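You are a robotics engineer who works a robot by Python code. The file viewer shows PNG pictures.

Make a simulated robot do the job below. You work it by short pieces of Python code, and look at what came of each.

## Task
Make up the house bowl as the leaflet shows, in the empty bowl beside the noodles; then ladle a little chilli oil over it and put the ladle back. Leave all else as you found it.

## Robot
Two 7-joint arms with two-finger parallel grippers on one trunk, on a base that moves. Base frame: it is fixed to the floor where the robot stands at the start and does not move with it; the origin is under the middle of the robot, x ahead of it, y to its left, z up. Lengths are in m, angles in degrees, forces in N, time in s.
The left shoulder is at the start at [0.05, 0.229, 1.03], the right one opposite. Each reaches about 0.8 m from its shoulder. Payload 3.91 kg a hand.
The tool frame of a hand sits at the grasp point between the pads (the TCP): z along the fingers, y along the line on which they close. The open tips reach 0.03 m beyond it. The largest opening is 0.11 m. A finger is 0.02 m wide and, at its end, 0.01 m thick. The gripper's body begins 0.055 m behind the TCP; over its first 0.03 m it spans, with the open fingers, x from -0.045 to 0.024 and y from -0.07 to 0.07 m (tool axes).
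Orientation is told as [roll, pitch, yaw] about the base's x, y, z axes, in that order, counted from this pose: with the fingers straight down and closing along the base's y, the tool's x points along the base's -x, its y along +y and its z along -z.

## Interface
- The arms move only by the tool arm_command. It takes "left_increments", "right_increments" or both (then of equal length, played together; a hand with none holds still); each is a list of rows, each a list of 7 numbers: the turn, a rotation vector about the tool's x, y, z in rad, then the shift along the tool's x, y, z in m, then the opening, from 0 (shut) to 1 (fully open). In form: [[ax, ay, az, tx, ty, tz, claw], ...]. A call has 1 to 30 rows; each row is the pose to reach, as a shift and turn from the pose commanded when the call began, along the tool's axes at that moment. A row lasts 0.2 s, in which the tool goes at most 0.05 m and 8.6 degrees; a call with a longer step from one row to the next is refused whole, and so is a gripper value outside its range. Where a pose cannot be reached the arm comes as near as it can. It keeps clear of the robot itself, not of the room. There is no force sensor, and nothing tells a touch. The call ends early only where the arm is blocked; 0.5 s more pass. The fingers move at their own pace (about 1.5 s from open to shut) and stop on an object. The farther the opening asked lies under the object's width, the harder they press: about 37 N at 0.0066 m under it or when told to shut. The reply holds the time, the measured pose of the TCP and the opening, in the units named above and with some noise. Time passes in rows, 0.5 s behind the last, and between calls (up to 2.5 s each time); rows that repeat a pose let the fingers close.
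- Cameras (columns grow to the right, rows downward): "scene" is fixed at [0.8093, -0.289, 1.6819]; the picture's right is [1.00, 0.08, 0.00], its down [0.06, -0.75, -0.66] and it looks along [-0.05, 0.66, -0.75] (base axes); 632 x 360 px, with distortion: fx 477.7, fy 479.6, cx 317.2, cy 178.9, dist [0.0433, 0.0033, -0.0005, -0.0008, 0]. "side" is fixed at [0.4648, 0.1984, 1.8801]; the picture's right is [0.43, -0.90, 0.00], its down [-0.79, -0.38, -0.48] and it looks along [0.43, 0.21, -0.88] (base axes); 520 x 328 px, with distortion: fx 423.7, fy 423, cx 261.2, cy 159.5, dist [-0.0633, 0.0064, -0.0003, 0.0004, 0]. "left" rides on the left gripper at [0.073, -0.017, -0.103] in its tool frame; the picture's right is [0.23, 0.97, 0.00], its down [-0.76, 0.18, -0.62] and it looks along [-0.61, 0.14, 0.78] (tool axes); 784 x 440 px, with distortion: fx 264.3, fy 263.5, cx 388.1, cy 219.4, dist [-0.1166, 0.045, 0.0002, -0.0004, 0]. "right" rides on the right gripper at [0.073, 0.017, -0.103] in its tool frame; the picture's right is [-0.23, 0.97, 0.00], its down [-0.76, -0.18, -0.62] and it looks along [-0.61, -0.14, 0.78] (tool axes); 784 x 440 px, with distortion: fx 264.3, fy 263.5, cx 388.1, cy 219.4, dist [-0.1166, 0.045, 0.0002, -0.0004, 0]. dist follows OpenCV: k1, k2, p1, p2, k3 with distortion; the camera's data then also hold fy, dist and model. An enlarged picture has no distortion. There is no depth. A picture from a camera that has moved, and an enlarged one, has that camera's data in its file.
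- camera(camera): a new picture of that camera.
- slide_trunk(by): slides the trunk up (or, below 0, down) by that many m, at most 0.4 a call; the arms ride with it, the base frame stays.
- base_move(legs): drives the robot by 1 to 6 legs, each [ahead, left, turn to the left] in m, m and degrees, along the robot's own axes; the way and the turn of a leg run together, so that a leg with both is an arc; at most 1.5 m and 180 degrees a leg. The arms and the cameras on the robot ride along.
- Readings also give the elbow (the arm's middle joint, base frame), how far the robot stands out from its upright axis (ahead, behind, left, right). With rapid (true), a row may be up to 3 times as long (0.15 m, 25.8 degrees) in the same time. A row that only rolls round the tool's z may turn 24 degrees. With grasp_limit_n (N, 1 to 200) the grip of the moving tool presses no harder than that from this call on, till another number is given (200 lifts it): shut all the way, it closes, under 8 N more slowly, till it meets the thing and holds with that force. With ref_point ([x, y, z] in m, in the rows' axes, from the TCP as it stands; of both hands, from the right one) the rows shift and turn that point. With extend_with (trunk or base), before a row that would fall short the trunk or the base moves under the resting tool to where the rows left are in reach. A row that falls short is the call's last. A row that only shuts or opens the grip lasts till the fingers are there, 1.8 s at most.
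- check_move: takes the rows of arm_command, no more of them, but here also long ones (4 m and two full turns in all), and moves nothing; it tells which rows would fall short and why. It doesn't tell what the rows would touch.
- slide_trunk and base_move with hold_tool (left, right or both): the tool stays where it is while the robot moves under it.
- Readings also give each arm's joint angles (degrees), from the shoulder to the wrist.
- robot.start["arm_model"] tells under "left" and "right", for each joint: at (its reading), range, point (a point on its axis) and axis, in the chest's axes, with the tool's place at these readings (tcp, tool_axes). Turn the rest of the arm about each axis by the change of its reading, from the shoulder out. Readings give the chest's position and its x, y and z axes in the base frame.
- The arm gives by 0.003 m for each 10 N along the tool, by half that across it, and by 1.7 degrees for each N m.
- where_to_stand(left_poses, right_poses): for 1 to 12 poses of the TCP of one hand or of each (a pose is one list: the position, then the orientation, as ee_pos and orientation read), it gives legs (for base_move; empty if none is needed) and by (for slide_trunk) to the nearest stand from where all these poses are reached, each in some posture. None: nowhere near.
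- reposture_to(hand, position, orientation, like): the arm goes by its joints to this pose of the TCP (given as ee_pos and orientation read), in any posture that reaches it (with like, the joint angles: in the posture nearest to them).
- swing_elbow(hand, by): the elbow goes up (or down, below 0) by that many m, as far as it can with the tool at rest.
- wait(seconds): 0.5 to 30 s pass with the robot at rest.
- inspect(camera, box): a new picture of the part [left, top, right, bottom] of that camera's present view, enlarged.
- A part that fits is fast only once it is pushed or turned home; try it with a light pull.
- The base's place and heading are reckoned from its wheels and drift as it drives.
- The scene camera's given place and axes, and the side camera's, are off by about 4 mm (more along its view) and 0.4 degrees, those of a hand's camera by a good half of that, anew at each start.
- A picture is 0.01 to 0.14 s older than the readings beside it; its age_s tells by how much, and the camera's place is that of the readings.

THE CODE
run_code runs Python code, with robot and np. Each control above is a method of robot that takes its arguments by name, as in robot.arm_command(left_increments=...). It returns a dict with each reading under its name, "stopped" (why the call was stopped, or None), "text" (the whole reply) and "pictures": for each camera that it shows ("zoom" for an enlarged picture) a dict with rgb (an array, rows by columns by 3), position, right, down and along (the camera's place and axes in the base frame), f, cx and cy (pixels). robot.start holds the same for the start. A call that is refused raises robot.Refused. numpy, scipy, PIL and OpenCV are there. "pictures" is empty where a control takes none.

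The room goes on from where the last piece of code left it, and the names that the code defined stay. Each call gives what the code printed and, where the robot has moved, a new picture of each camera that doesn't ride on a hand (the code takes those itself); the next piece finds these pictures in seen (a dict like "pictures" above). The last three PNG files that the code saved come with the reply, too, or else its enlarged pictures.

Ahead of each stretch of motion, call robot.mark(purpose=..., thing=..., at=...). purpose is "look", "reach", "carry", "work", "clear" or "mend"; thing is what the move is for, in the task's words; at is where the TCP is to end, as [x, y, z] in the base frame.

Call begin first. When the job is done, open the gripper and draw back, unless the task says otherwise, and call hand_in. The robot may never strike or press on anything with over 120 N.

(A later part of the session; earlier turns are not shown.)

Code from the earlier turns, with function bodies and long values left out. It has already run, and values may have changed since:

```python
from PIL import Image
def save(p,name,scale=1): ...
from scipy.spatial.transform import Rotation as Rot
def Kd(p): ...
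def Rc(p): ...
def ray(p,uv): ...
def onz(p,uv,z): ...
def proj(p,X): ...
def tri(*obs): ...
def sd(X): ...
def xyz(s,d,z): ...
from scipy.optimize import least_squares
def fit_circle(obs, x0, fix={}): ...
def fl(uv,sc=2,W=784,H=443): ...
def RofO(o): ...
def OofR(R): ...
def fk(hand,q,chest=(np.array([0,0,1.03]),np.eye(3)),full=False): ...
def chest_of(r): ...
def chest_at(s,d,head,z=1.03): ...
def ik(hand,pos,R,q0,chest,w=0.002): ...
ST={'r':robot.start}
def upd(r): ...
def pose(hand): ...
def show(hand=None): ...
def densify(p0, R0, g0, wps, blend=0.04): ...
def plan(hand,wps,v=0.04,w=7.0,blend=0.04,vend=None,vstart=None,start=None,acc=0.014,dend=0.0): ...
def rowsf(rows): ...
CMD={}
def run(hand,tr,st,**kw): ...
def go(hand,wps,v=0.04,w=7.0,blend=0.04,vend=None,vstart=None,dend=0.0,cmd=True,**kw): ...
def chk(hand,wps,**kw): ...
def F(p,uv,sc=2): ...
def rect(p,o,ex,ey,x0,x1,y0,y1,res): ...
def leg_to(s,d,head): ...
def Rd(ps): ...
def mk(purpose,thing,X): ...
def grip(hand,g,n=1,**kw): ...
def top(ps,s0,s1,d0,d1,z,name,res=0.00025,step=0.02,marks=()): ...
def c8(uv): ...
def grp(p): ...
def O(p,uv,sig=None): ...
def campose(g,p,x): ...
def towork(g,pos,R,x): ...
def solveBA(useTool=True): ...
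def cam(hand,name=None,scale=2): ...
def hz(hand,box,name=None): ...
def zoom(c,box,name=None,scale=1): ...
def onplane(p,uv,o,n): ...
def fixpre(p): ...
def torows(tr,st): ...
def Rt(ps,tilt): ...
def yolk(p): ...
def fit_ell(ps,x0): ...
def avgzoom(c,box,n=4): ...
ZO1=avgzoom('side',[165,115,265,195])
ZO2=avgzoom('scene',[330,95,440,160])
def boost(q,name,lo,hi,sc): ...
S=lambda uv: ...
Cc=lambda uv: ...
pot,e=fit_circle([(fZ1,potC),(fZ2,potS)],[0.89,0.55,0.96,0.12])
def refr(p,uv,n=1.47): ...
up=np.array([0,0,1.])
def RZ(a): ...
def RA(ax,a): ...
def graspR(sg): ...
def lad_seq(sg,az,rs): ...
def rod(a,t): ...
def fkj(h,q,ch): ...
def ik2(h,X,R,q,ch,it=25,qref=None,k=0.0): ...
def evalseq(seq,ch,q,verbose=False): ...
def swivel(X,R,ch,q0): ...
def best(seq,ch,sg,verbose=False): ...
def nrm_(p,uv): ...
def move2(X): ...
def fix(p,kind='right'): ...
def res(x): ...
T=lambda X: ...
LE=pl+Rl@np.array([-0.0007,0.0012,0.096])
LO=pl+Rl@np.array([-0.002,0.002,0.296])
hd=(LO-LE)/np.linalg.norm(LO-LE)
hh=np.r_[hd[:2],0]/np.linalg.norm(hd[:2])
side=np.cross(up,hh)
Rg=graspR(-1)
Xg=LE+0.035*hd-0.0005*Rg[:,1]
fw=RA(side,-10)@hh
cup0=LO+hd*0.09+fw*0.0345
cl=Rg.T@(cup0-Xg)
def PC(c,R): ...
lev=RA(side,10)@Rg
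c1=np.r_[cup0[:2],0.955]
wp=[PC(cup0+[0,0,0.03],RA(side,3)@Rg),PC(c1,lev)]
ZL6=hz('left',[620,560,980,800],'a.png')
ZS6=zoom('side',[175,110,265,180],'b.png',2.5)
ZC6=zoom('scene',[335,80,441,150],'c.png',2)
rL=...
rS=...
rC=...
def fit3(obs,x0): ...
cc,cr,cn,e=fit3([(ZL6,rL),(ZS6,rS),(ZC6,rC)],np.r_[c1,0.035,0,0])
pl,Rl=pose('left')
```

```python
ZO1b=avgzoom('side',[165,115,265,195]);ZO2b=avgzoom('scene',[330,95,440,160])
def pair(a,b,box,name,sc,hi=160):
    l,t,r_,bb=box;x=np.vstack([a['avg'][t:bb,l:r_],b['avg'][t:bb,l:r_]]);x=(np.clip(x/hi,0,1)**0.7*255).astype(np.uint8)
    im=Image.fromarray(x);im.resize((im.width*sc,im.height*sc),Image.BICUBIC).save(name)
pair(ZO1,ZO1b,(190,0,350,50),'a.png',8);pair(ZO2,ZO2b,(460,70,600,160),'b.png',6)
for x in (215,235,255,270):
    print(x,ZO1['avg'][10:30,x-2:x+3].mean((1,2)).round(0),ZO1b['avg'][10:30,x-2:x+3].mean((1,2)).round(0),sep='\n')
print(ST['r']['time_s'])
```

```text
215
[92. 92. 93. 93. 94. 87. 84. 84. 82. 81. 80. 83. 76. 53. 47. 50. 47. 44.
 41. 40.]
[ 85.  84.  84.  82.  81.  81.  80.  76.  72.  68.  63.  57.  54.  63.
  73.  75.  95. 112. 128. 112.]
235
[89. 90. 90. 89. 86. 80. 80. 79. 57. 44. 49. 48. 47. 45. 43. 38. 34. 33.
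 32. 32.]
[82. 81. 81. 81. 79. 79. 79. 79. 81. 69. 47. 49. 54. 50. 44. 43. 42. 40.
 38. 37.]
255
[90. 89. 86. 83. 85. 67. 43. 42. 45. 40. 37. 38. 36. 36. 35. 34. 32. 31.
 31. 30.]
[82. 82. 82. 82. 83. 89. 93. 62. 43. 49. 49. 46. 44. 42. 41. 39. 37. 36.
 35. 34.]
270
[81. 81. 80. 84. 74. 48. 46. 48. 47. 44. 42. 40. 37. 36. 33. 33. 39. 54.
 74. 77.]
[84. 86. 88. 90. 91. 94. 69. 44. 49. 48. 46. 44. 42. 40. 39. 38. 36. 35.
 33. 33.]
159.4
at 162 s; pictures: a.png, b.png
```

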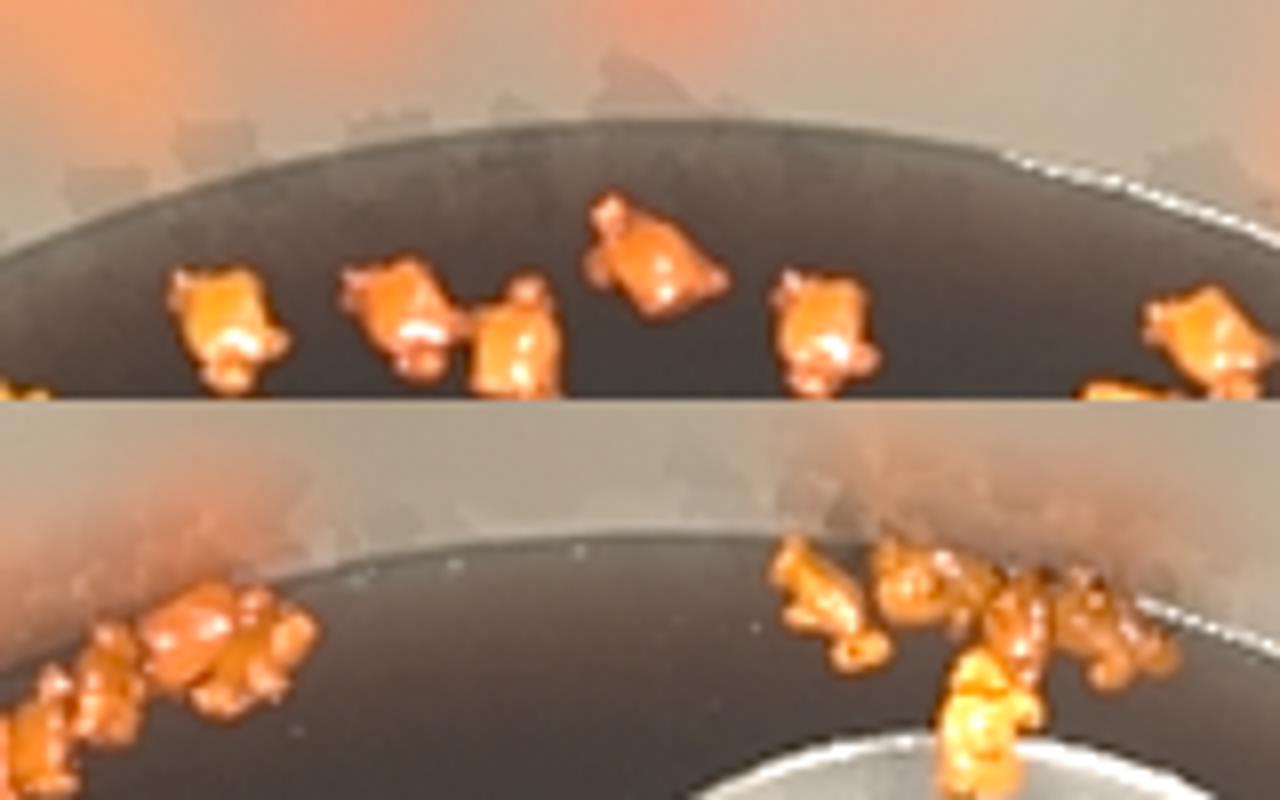

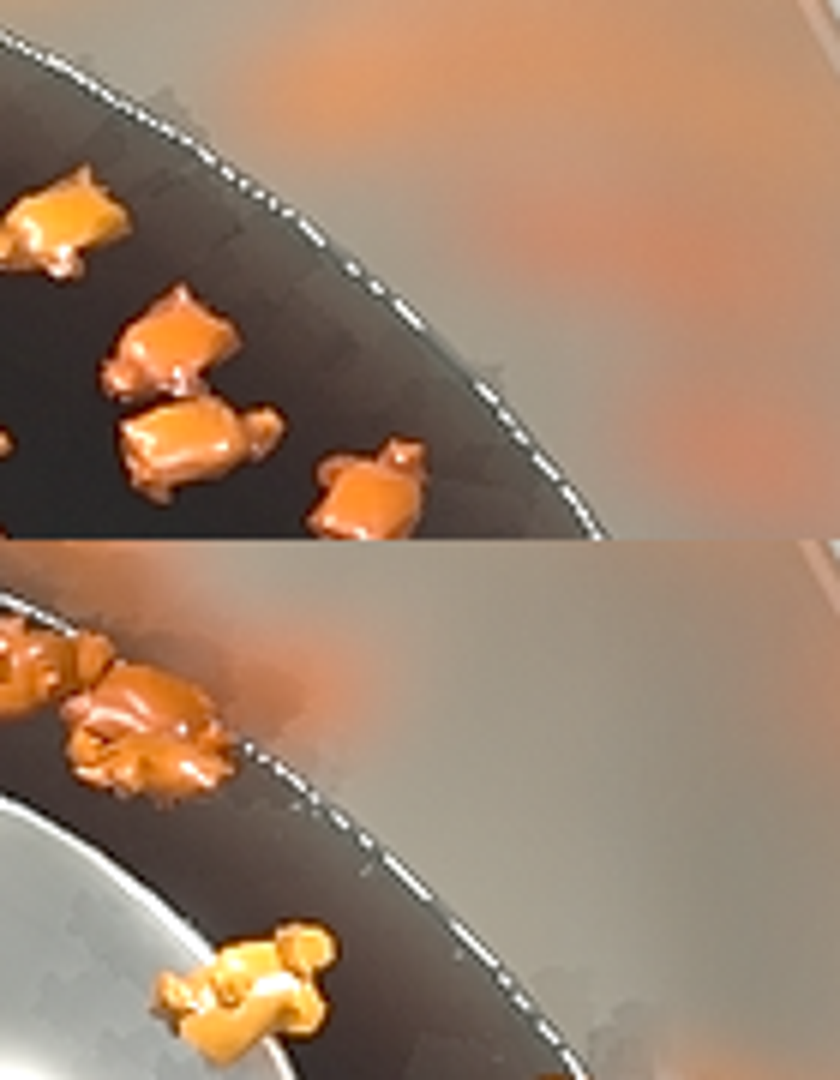

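```python
def edge_y(q,x,y0,y1,w=3):
    v=q['avg'][y0:y1,x-w:x+w+1].mean((1,2));g=-np.diff(v);i=int(np.argmax(np.abs(g)));j=np.arange(max(0,i-1),min(len(g),i+2));return y0+0.5+(np.abs(g[j])@j)/np.abs(g[j]).sum()
print('near rim inner edge',[(x,round(edge_y(ZO1,x,280,300),2),round(edge_y(ZO1b,x,280,300),2)) for x in (240,250,262)])
POT=move2(pot[:3])
def wall_z(q,uv,r=0.1169):
    o,v=ray(q,uv);d=o[:2]-POT[:2];a=v[:2]@v[:2];b=2*d@v[:2];c=d@d-r*r;t=(-b+np.sqrt(b*b-4*a*c))/(2*a);return (o+v*t)[2]
def level(q): return np.mean([wall_z(ZO1b,(x,edge_y(q,x,8,24))) for x in (250,256,262,268,274)])
z0,z1=level(ZO1),level(ZO1b);print(z0,z1,(z0-z1)*np.pi*0.1169**2*1e6,'ml')
```

```text
near rim inner edge [(240, np.float64(291.93), np.float64(292.19)), (250, np.float64(292.21), np.float64(292.17)), (262, np.float64(291.41), np.float64(291.39))]
0.9073144520841858 0.9053329605041391 85.06896055238076 ml
at 162 s; pictures: none, as the robot has not moved
```

```python
cl=Rl.T@(cc-pl);nl=Rl.T@cn
def align(R):
    n=R@nl;ax=np.cross(n,up);return Rot.from_rotvec(ax/np.linalg.norm(ax)*np.arccos(n@up)).as_matrix()@R
LEV=align(Rg)
roll=lambda R,a:R@RA([0,0,1],a)
def tiltof(R): return np.degrees(np.arccos((R@nl)@up))
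def vol(th,r=0.034): h=r*(1-np.sin(np.radians(th)));return np.pi*h*h*(3*r-h)/3*1e6
for a in (30,40,46,50,70,85,100): print(a,round(tiltof(roll(LEV,a)),1),round(vol(tiltof(roll(LEV,a))),1))
cD=xyz(0.150,0.415,0.955)
wp=[PC((cc+cD)/2,roll(RA(side,5)@LEV,24)),PC(cD,roll(LEV,46))]
mk('work','chilli oil',wp[-1][0])
go('left',wp,v=0.012,w=5,vstart=0.004,vend=0.004)
Zs_=zoom('side',[175,110,265,180],'b.png',2.5);Zc_=zoom('scene',[335,80,441,150],'c.png',2);Zl_=hz('left',[620,560,980,800],'a.png')
show('left');print(tiltof(pose('left')[1]))
```

```text
30 20.8 40.3
40 27.6 29.2
46 31.6 23.5
50 34.3 20.1
70 47.2 8.0
85 56.2 3.3
100 64.6 1.1
left sd [0.0197 0.2534 1.146 ] xyz [0.735, 0.6154, 1.146] o [-32.9, -30.8, 35.4] open 0.0023 q [69.4, 50.8, -32.3, 69.8, 80.4, -82.8, 16.5] elbow [-0.0511 -0.118   1.133 ]
t 164.5 base [ 0.415  -0.3623] 17.7 chest z 1.1877
31.63902844286043
at 165 s; pictures: scene, side, b.png, c.png, a.png
```

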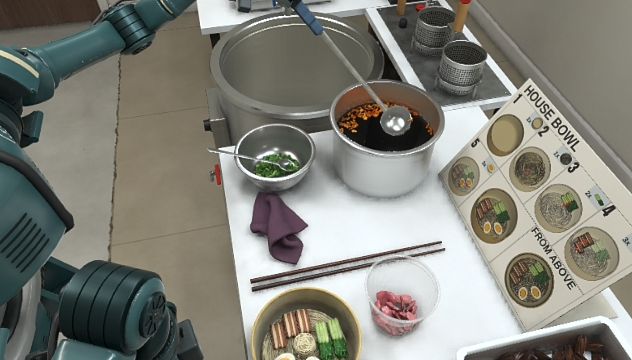

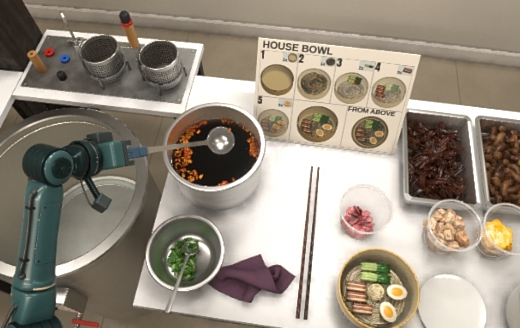

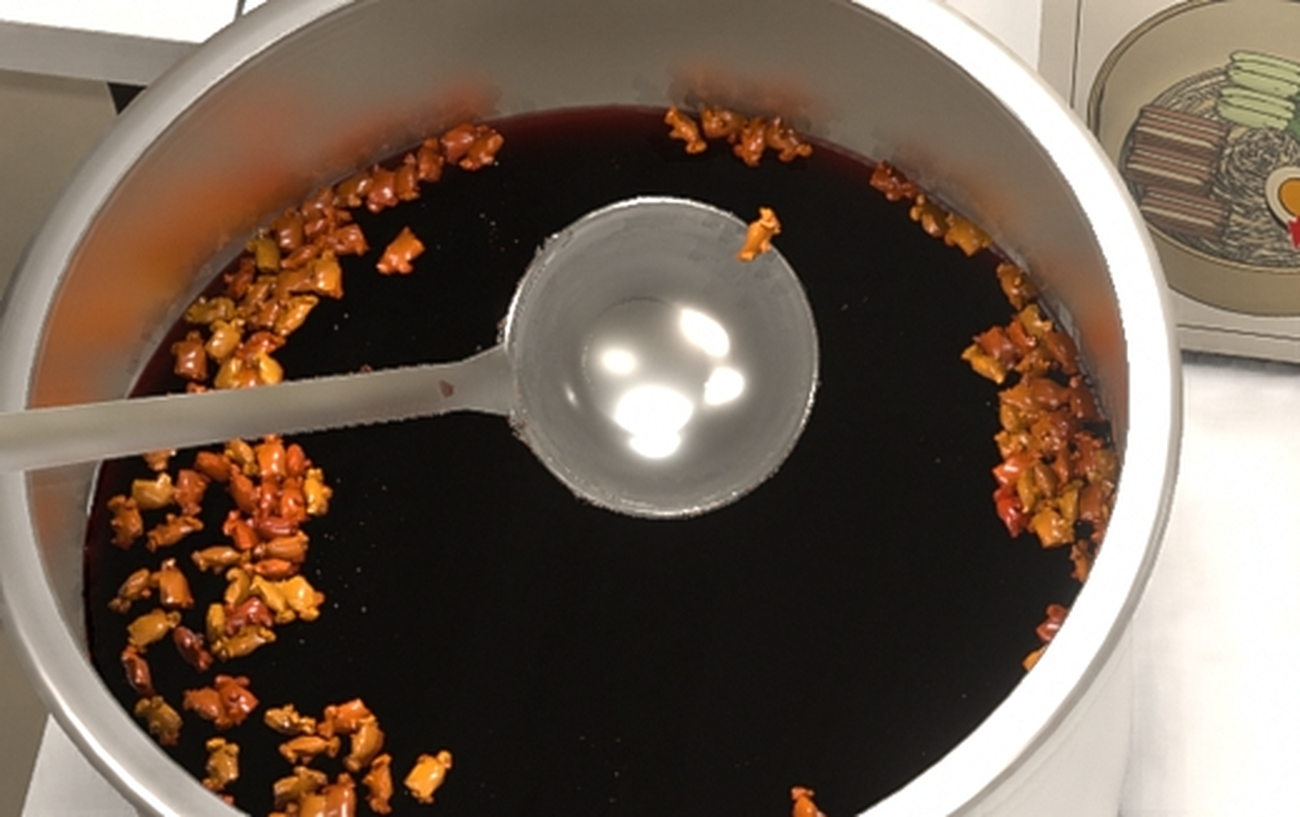

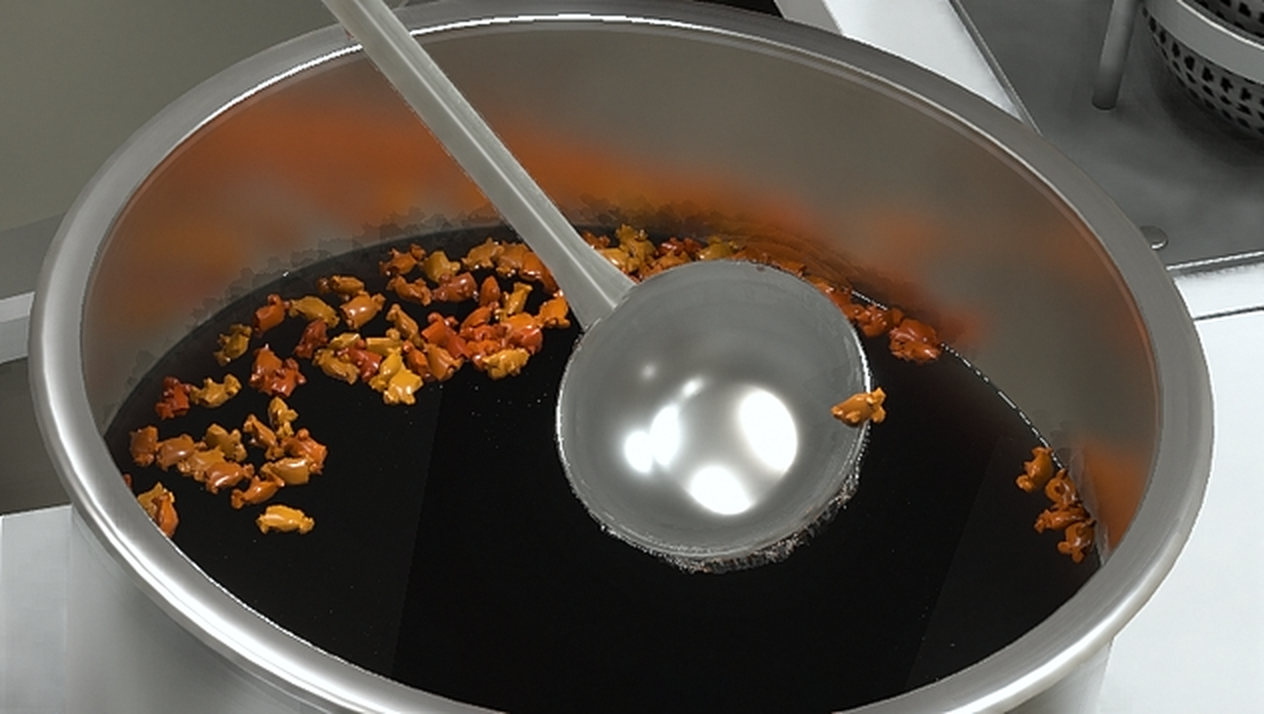

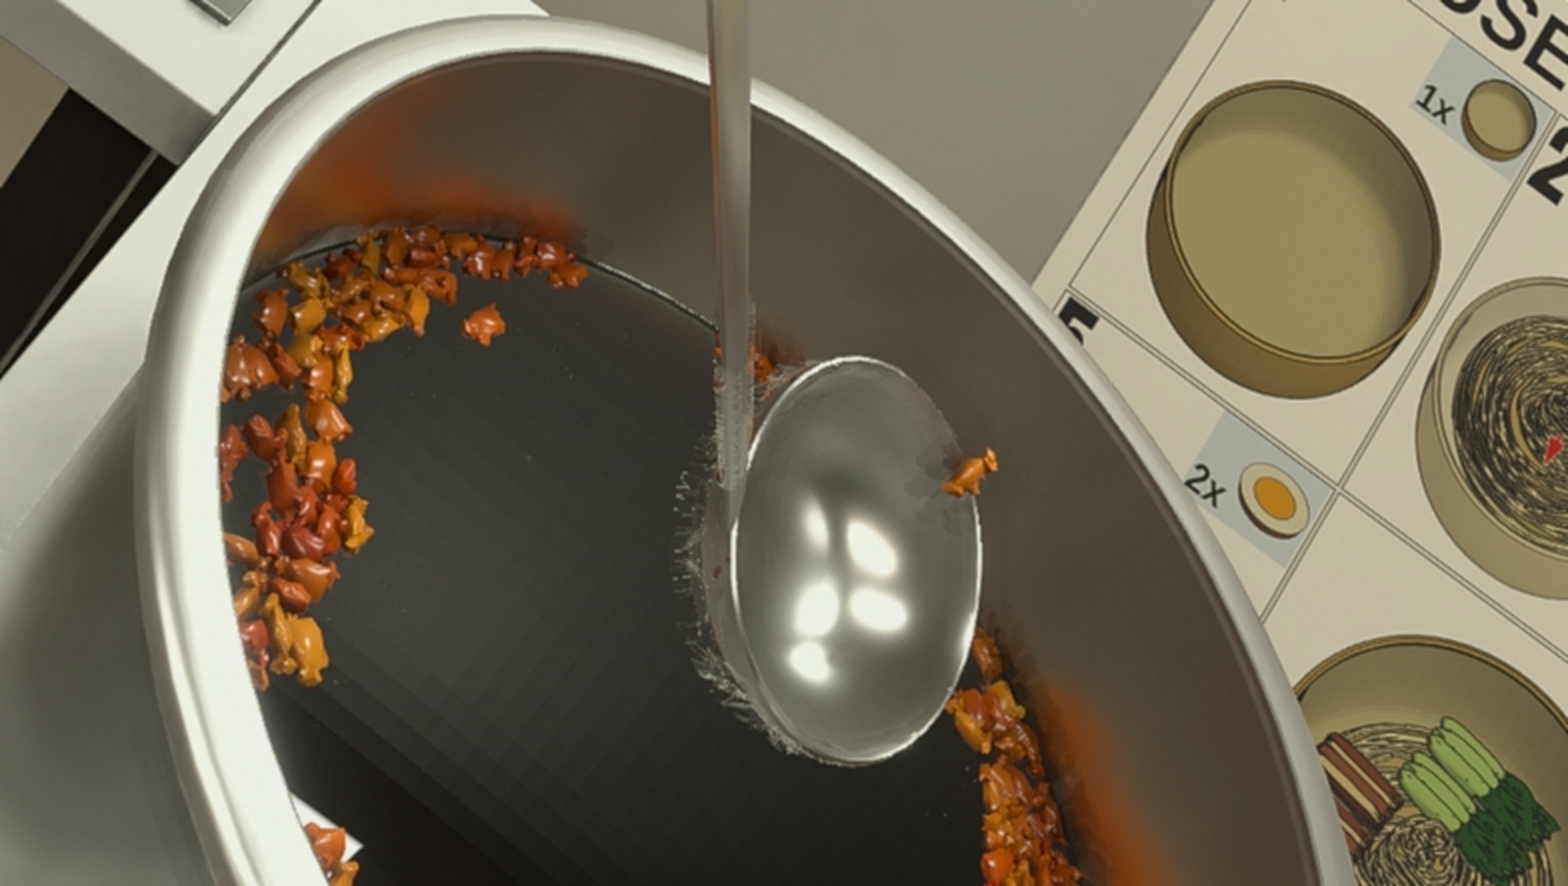

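```python
ZO1c=avgzoom('side',[165,115,265,195])
print([round(level(q),5) for q in (ZO1,ZO1b,ZO1c)],(level(ZO1c)-level(ZO1b))*np.pi*0.1169**2*1e6,'ml')
for x in (245,255,270): print(x,ZO1b['avg'][10:24,x-2:x+3].mean((1,2)).round(0),ZO1c['avg'][10:24,x-2:x+3].mean((1,2)).round(0),sep='\n')
ZS7=zoom('side',[200,122,240,160],'b.png',2.5)
ZC7=zoom('scene',[373,101,419,141],'c.png',2)
ZL7=hz('left',[750,650,880,780],'a.png')
```

```text
[np.float64(0.90731), np.float64(0.90533), np.float64(0.90522)] -4.6755581643733946 ml
245
[82. 82. 82. 82. 82. 81. 83. 83. 59. 46. 58. 52. 47. 45.]
[94. 95. 95. 95. 95. 95. 96. 98. 72. 51. 56. 56. 53. 51.]
255
[82. 82. 82. 82. 83. 89. 93. 62. 43. 49. 49. 46. 44. 42.]
[ 96.  96.  96.  95.  97. 102. 108.  74.  50.  56.  54.  52.  50.  47.]
270
[84. 86. 88. 90. 91. 94. 69. 44. 49. 48. 46. 44. 42. 40.]
[ 96.  97.  98.  98. 100. 104.  80.  50.  55.  55.  52.  49.  47.  45.]
at 165 s; pictures: b.png, c.png, a.png
```

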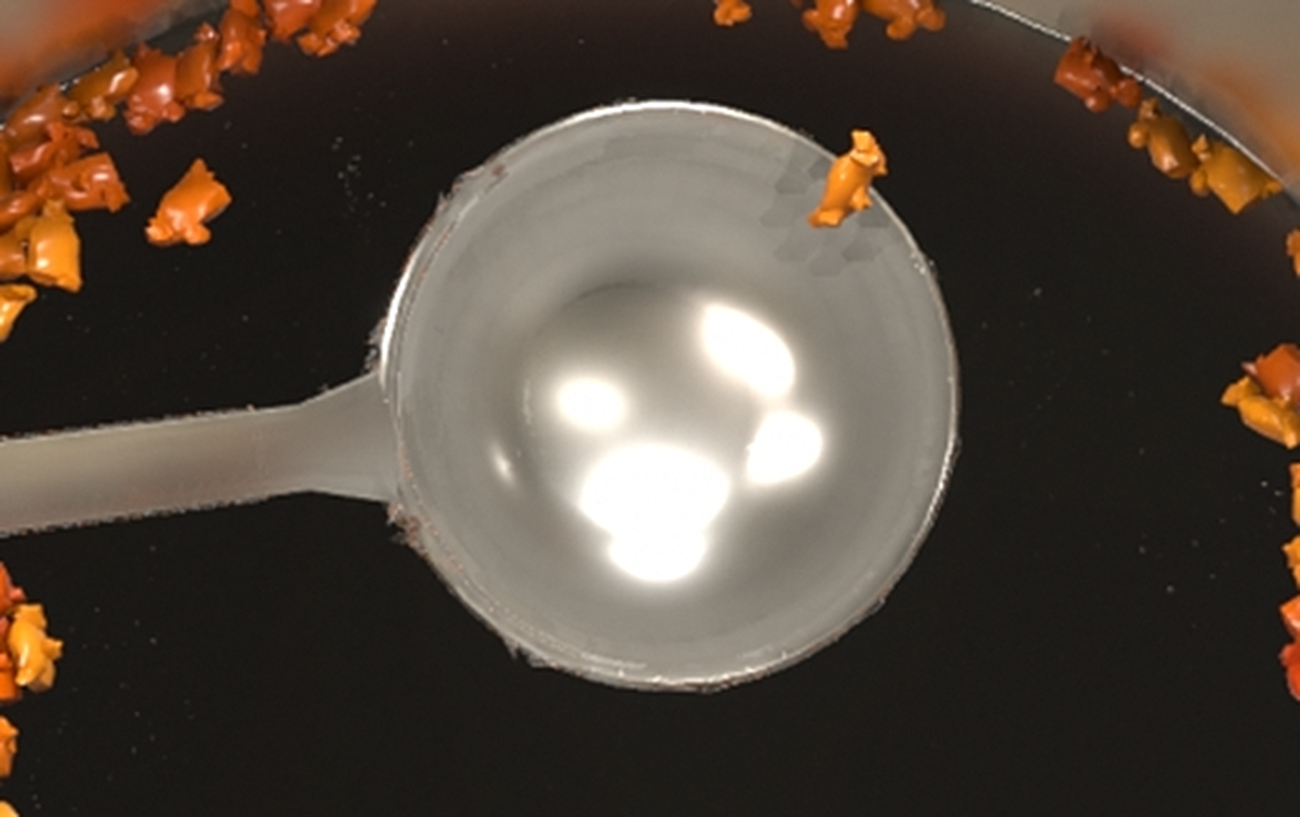

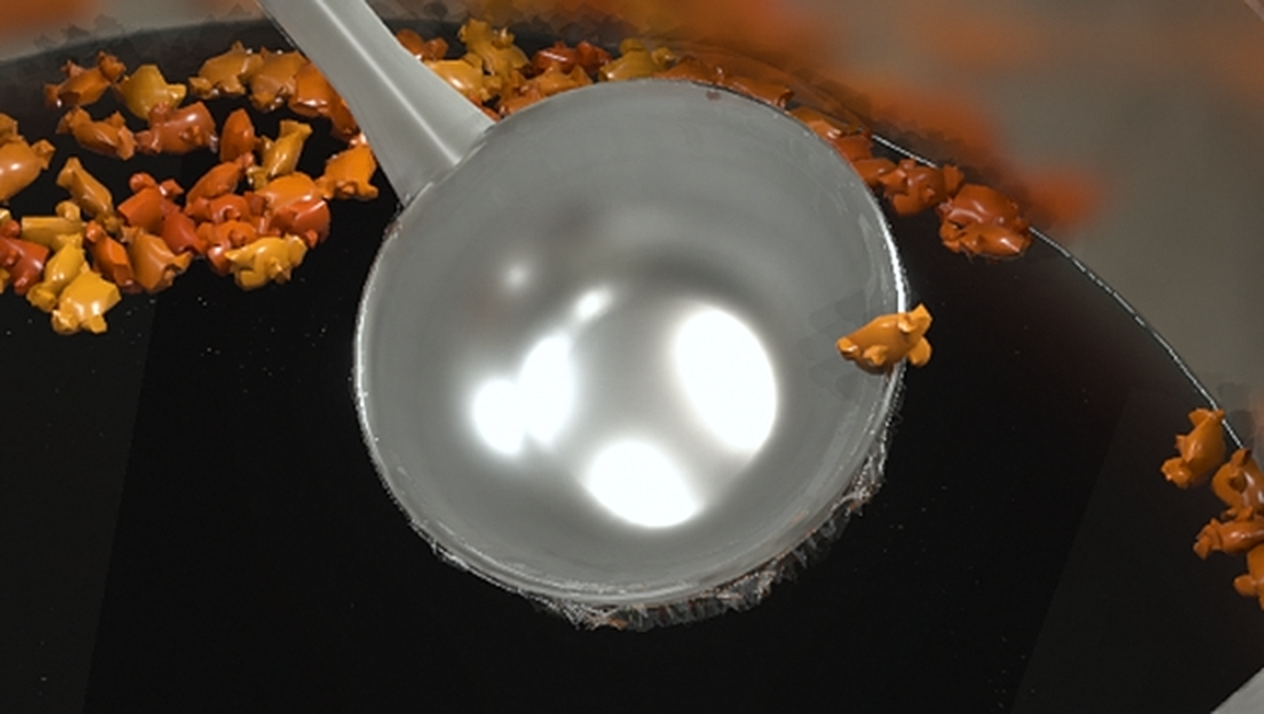

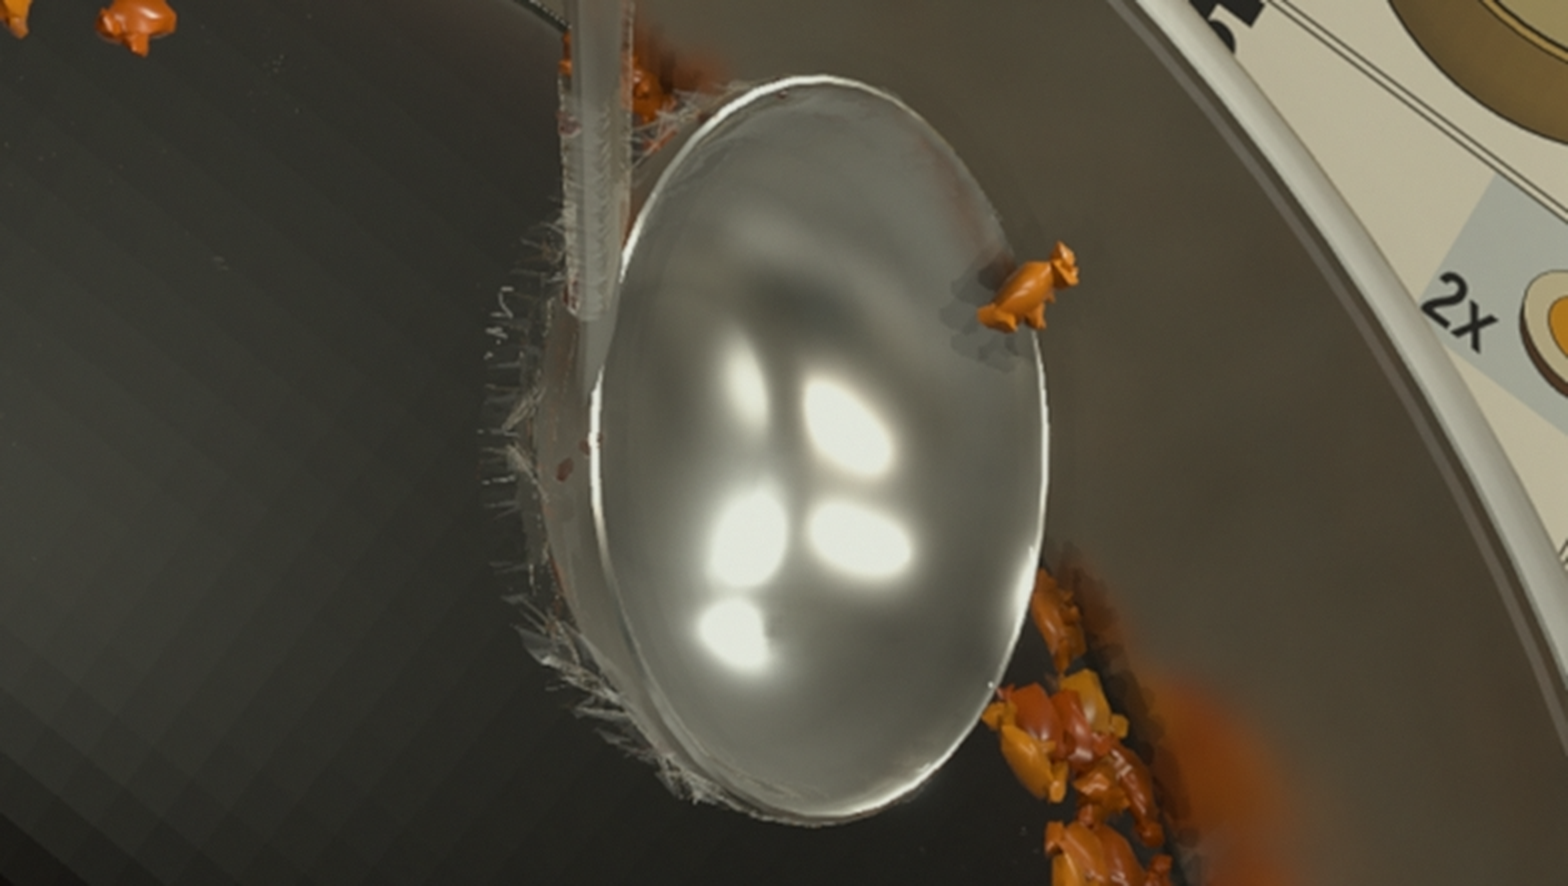

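```python
RD46=roll(LEV,46);cDip=xyz(0.150,0.415,0.903)
wp=[PC(cDip,RD46)];mk('mend','chilli oil',wp[-1][0])
go('left',wp,v=0.008,w=5,vstart=0.004,vend=0.003)
Zs_=zoom('side',[175,110,265,180],'b.png',2.5);Zl_=hz('left',[620,560,980,800],'a.png')
upd(robot.wait(seconds=1.5))
Zc_=zoom('side',[175,110,265,180],'c.png',2.5)
show('left')
```

```text
left sd [0.0196 0.2527 1.0933] xyz [0.7343, 0.6153, 1.0933] o [-33.1, -31.1, 35.4] open 0.0025 q [62.0, 52.7, -32.9, 72.2, 82.0, -75.9, 14.8] elbow [-0.0589 -0.1369  1.1098]
t 170.5 base [ 0.415  -0.3623] 17.7 chest z 1.1877
at 171 s; pictures: scene, side, b.png, a.png, c.png
```

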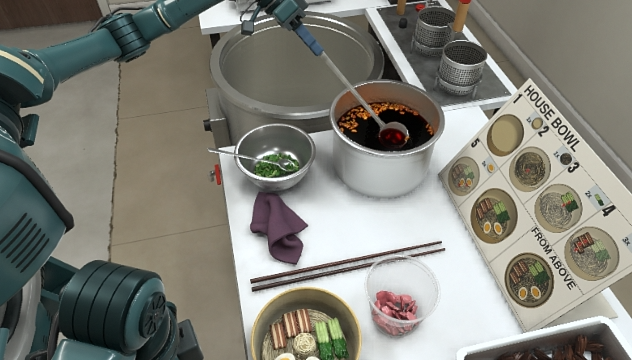

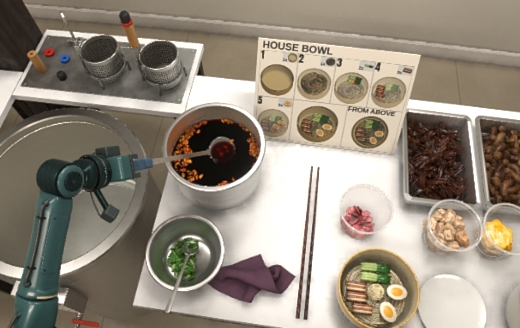

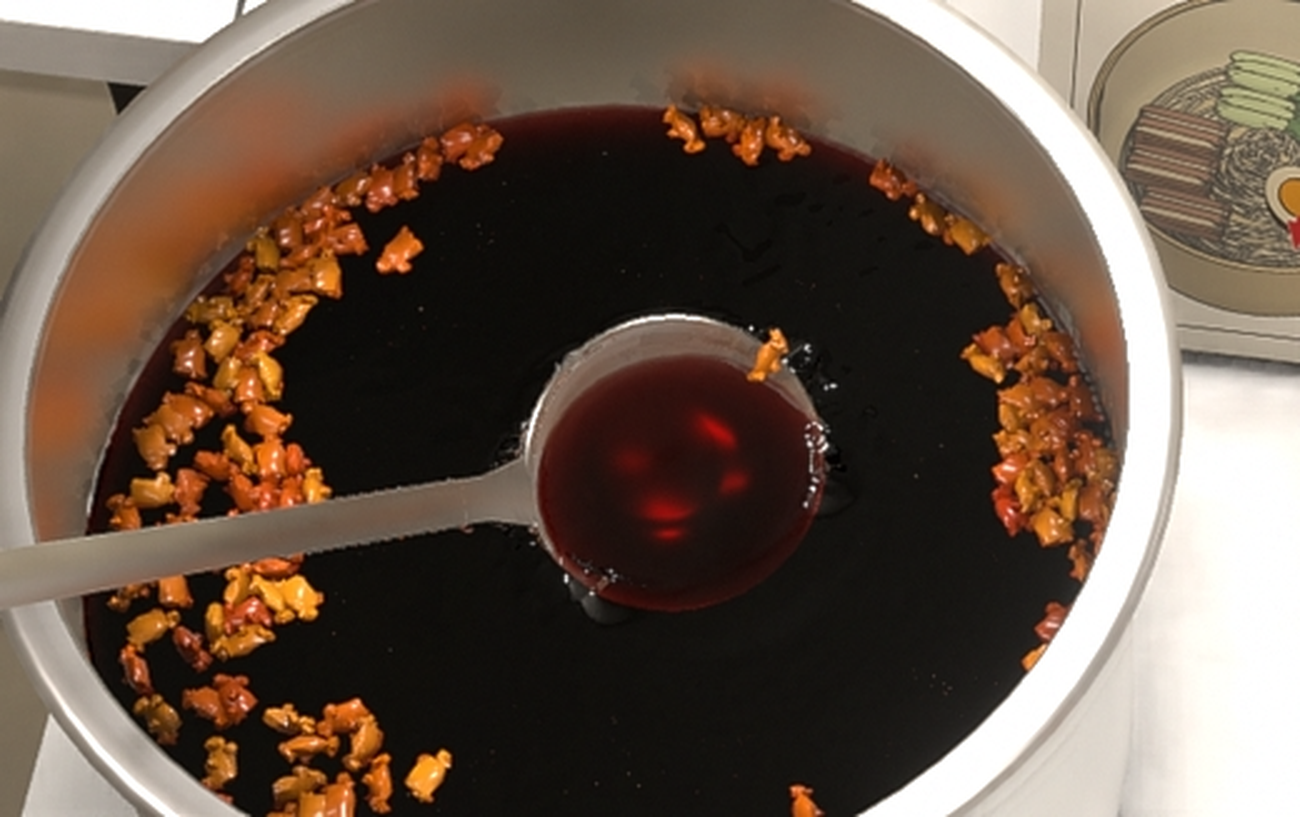

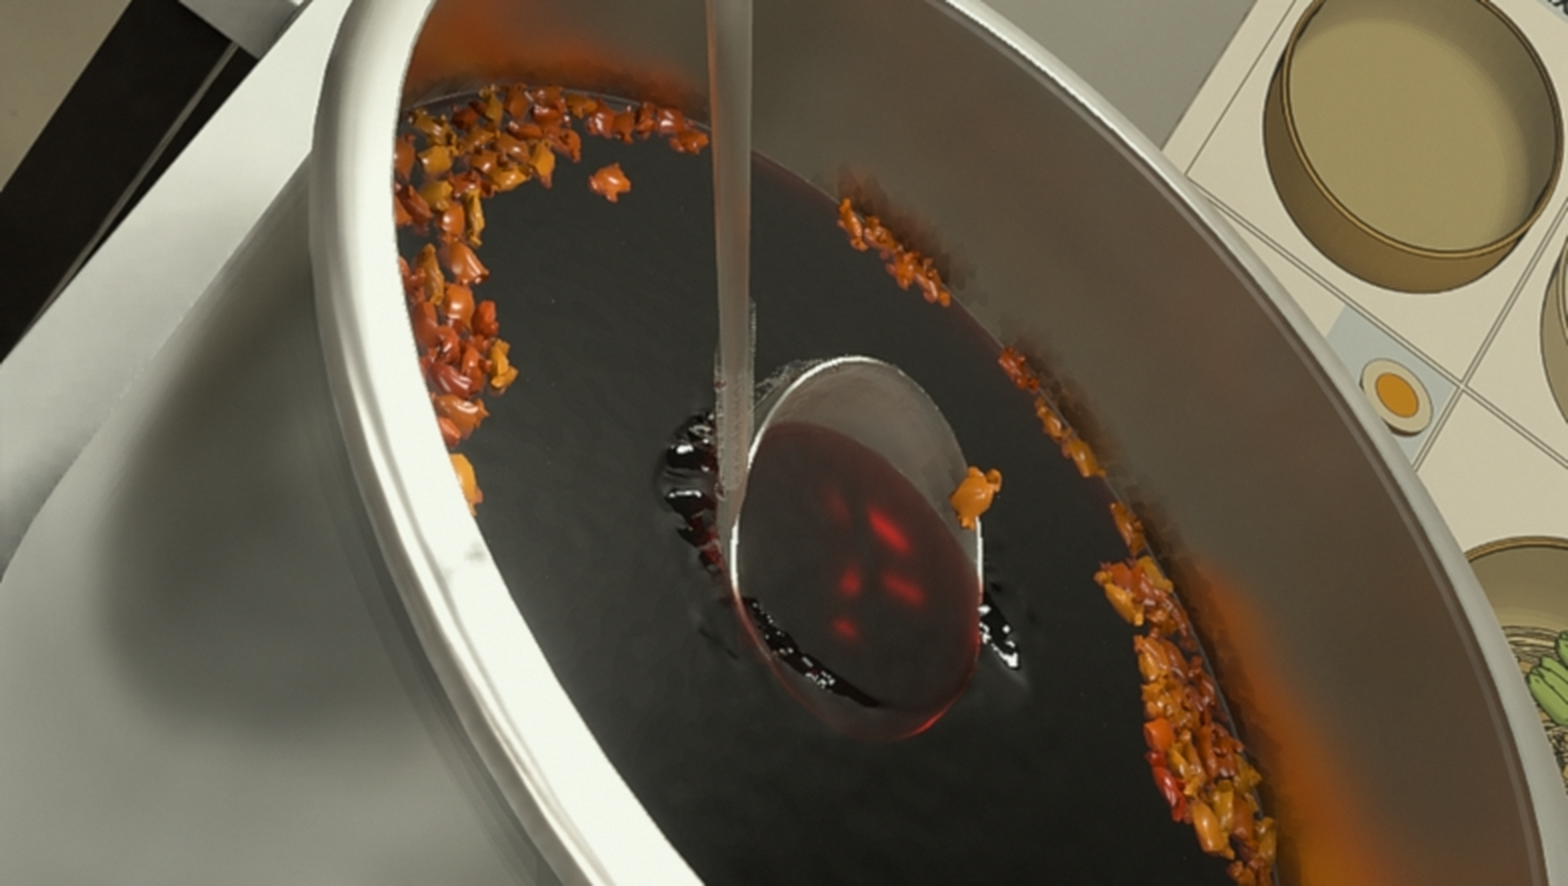

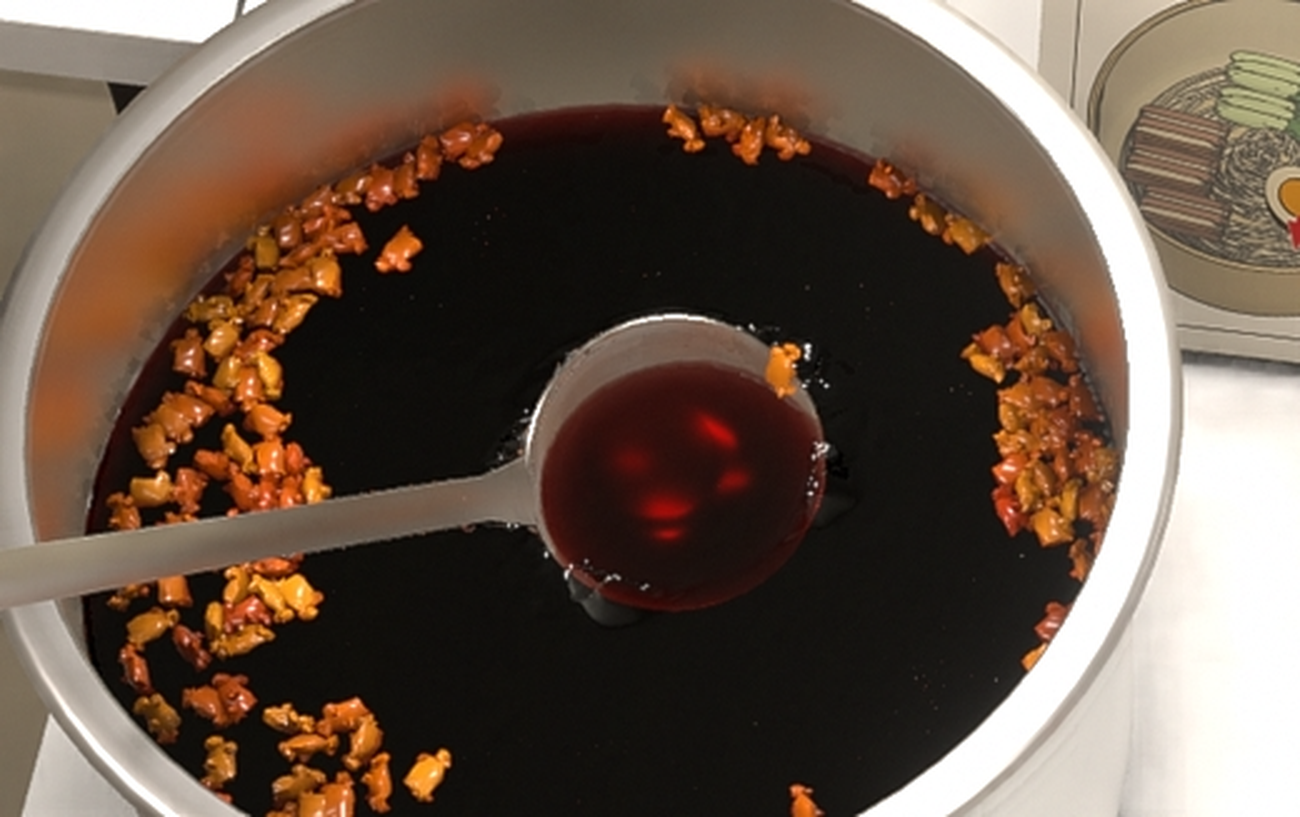

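```python
import inspect as _i
show('left')
print(cl,nl)
zoom('side',[175,110,265,180],'a.png',2.5)
zoom('scene',[335,80,441,150],'b.png',2)
hz('left',[620,560,980,800],'c.png')
```

```text
left sd [0.0196 0.2527 1.0933] xyz [0.7343, 0.6153, 1.0933] o [-33.1, -31.1, 35.4] open 0.0025 q [62.0, 52.7, -32.9, 72.2, 82.0, -75.9, 14.8] elbow [-0.0589 -0.1369  1.1098]
t 170.5 base [ 0.415  -0.3623] 17.7 chest z 1.1877
[ 0.0014 -0.0263  0.2813] [-0.0181 -0.6974 -0.7164]
at 175 s; pictures: a.png, b.png, c.png
```

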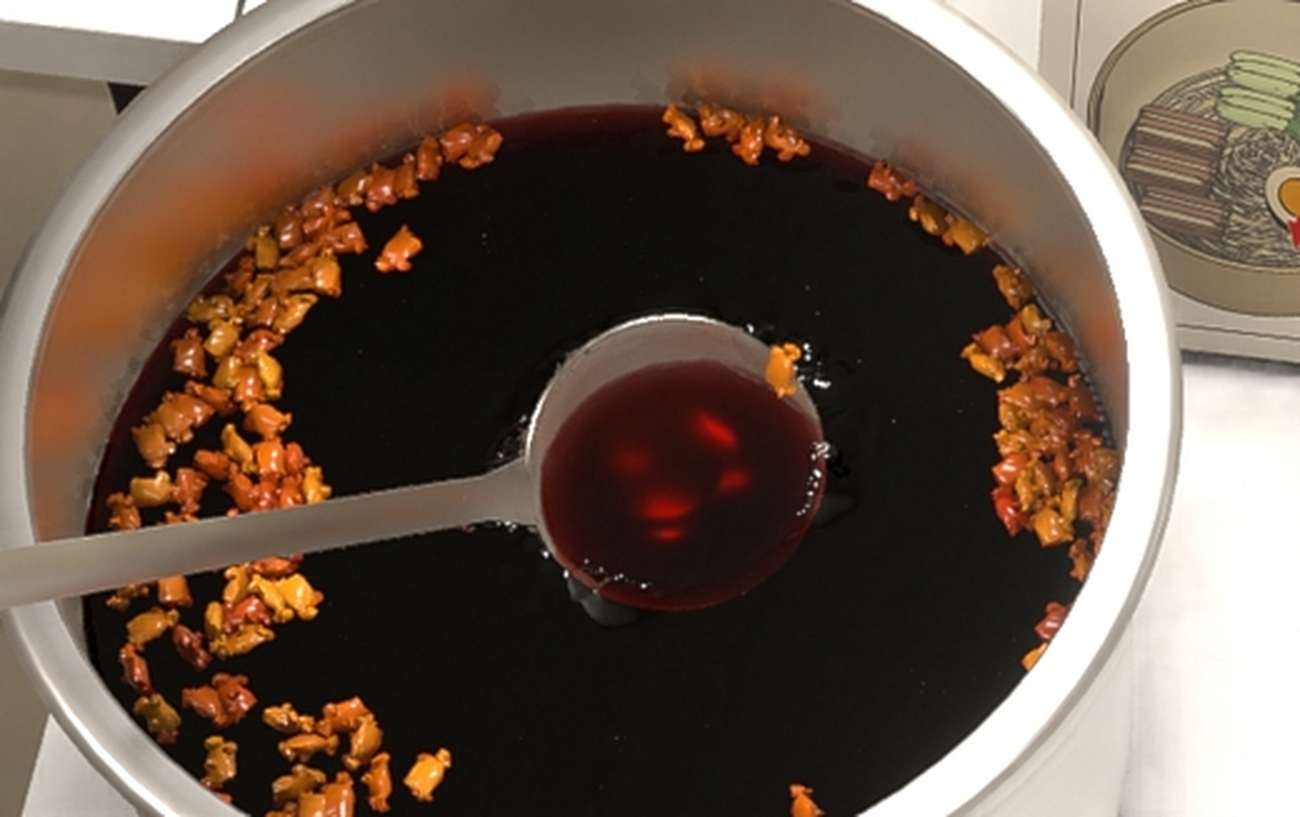

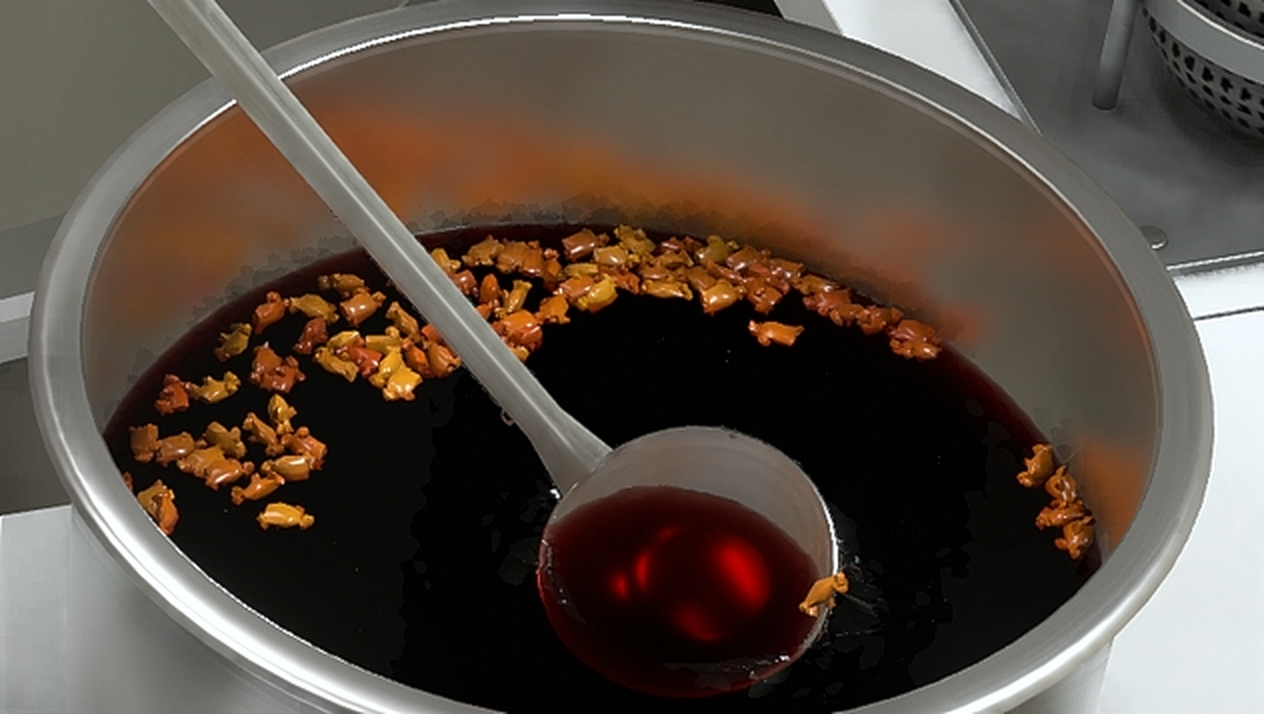

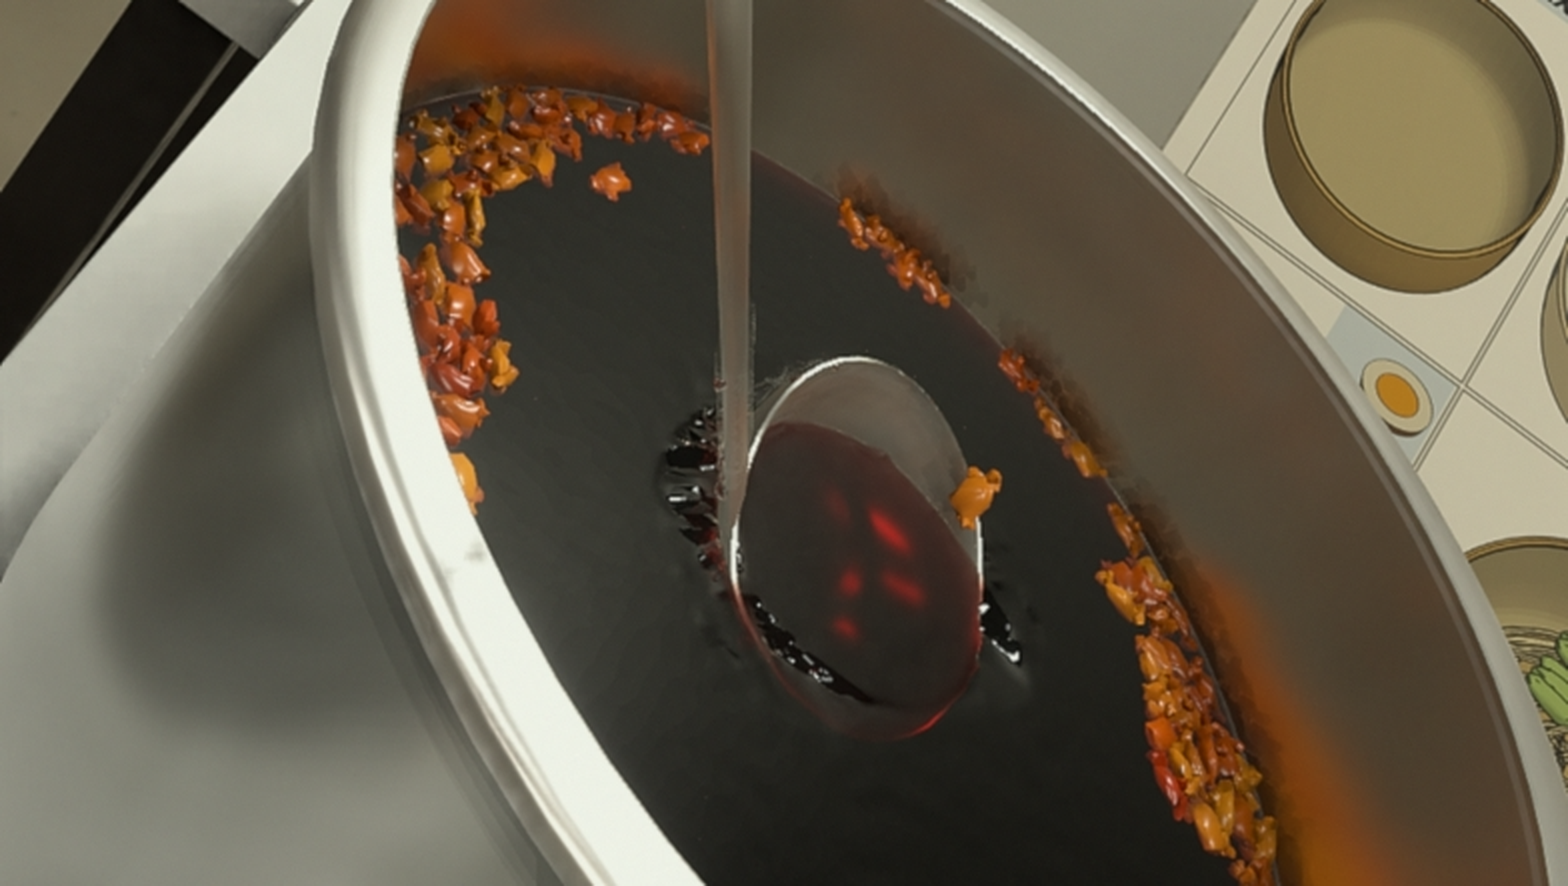

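```python
cD=xyz(0.150,0.415,0.955)
wp=[PC(cD,RD46)]
mk('work','ladle: scoop a little chilli oil',wp[-1][0])
r=go('left',wp,v=0.007,w=4)
show('left')
zoom('side',[175,110,265,180],'a.png',2.5)
zoom('scene',[335,80,441,150],'b.png',2)
hz('left',[620,560,980,800],'c.png')
```

```text
left sd [0.0204 0.2531 1.1448] xyz [0.7349, 0.6146, 1.1448] o [-33.1, -31.0, 35.4] open 0.0022 q [69.5, 51.1, -33.1, 70.2, 80.9, -82.1, 16.7] elbow [-0.0537 -0.1178  1.1338]
t 177.0 base [ 0.415  -0.3623] 17.7 chest z 1.1877
at 177 s; pictures: scene, side, a.png, b.png, c.png
```

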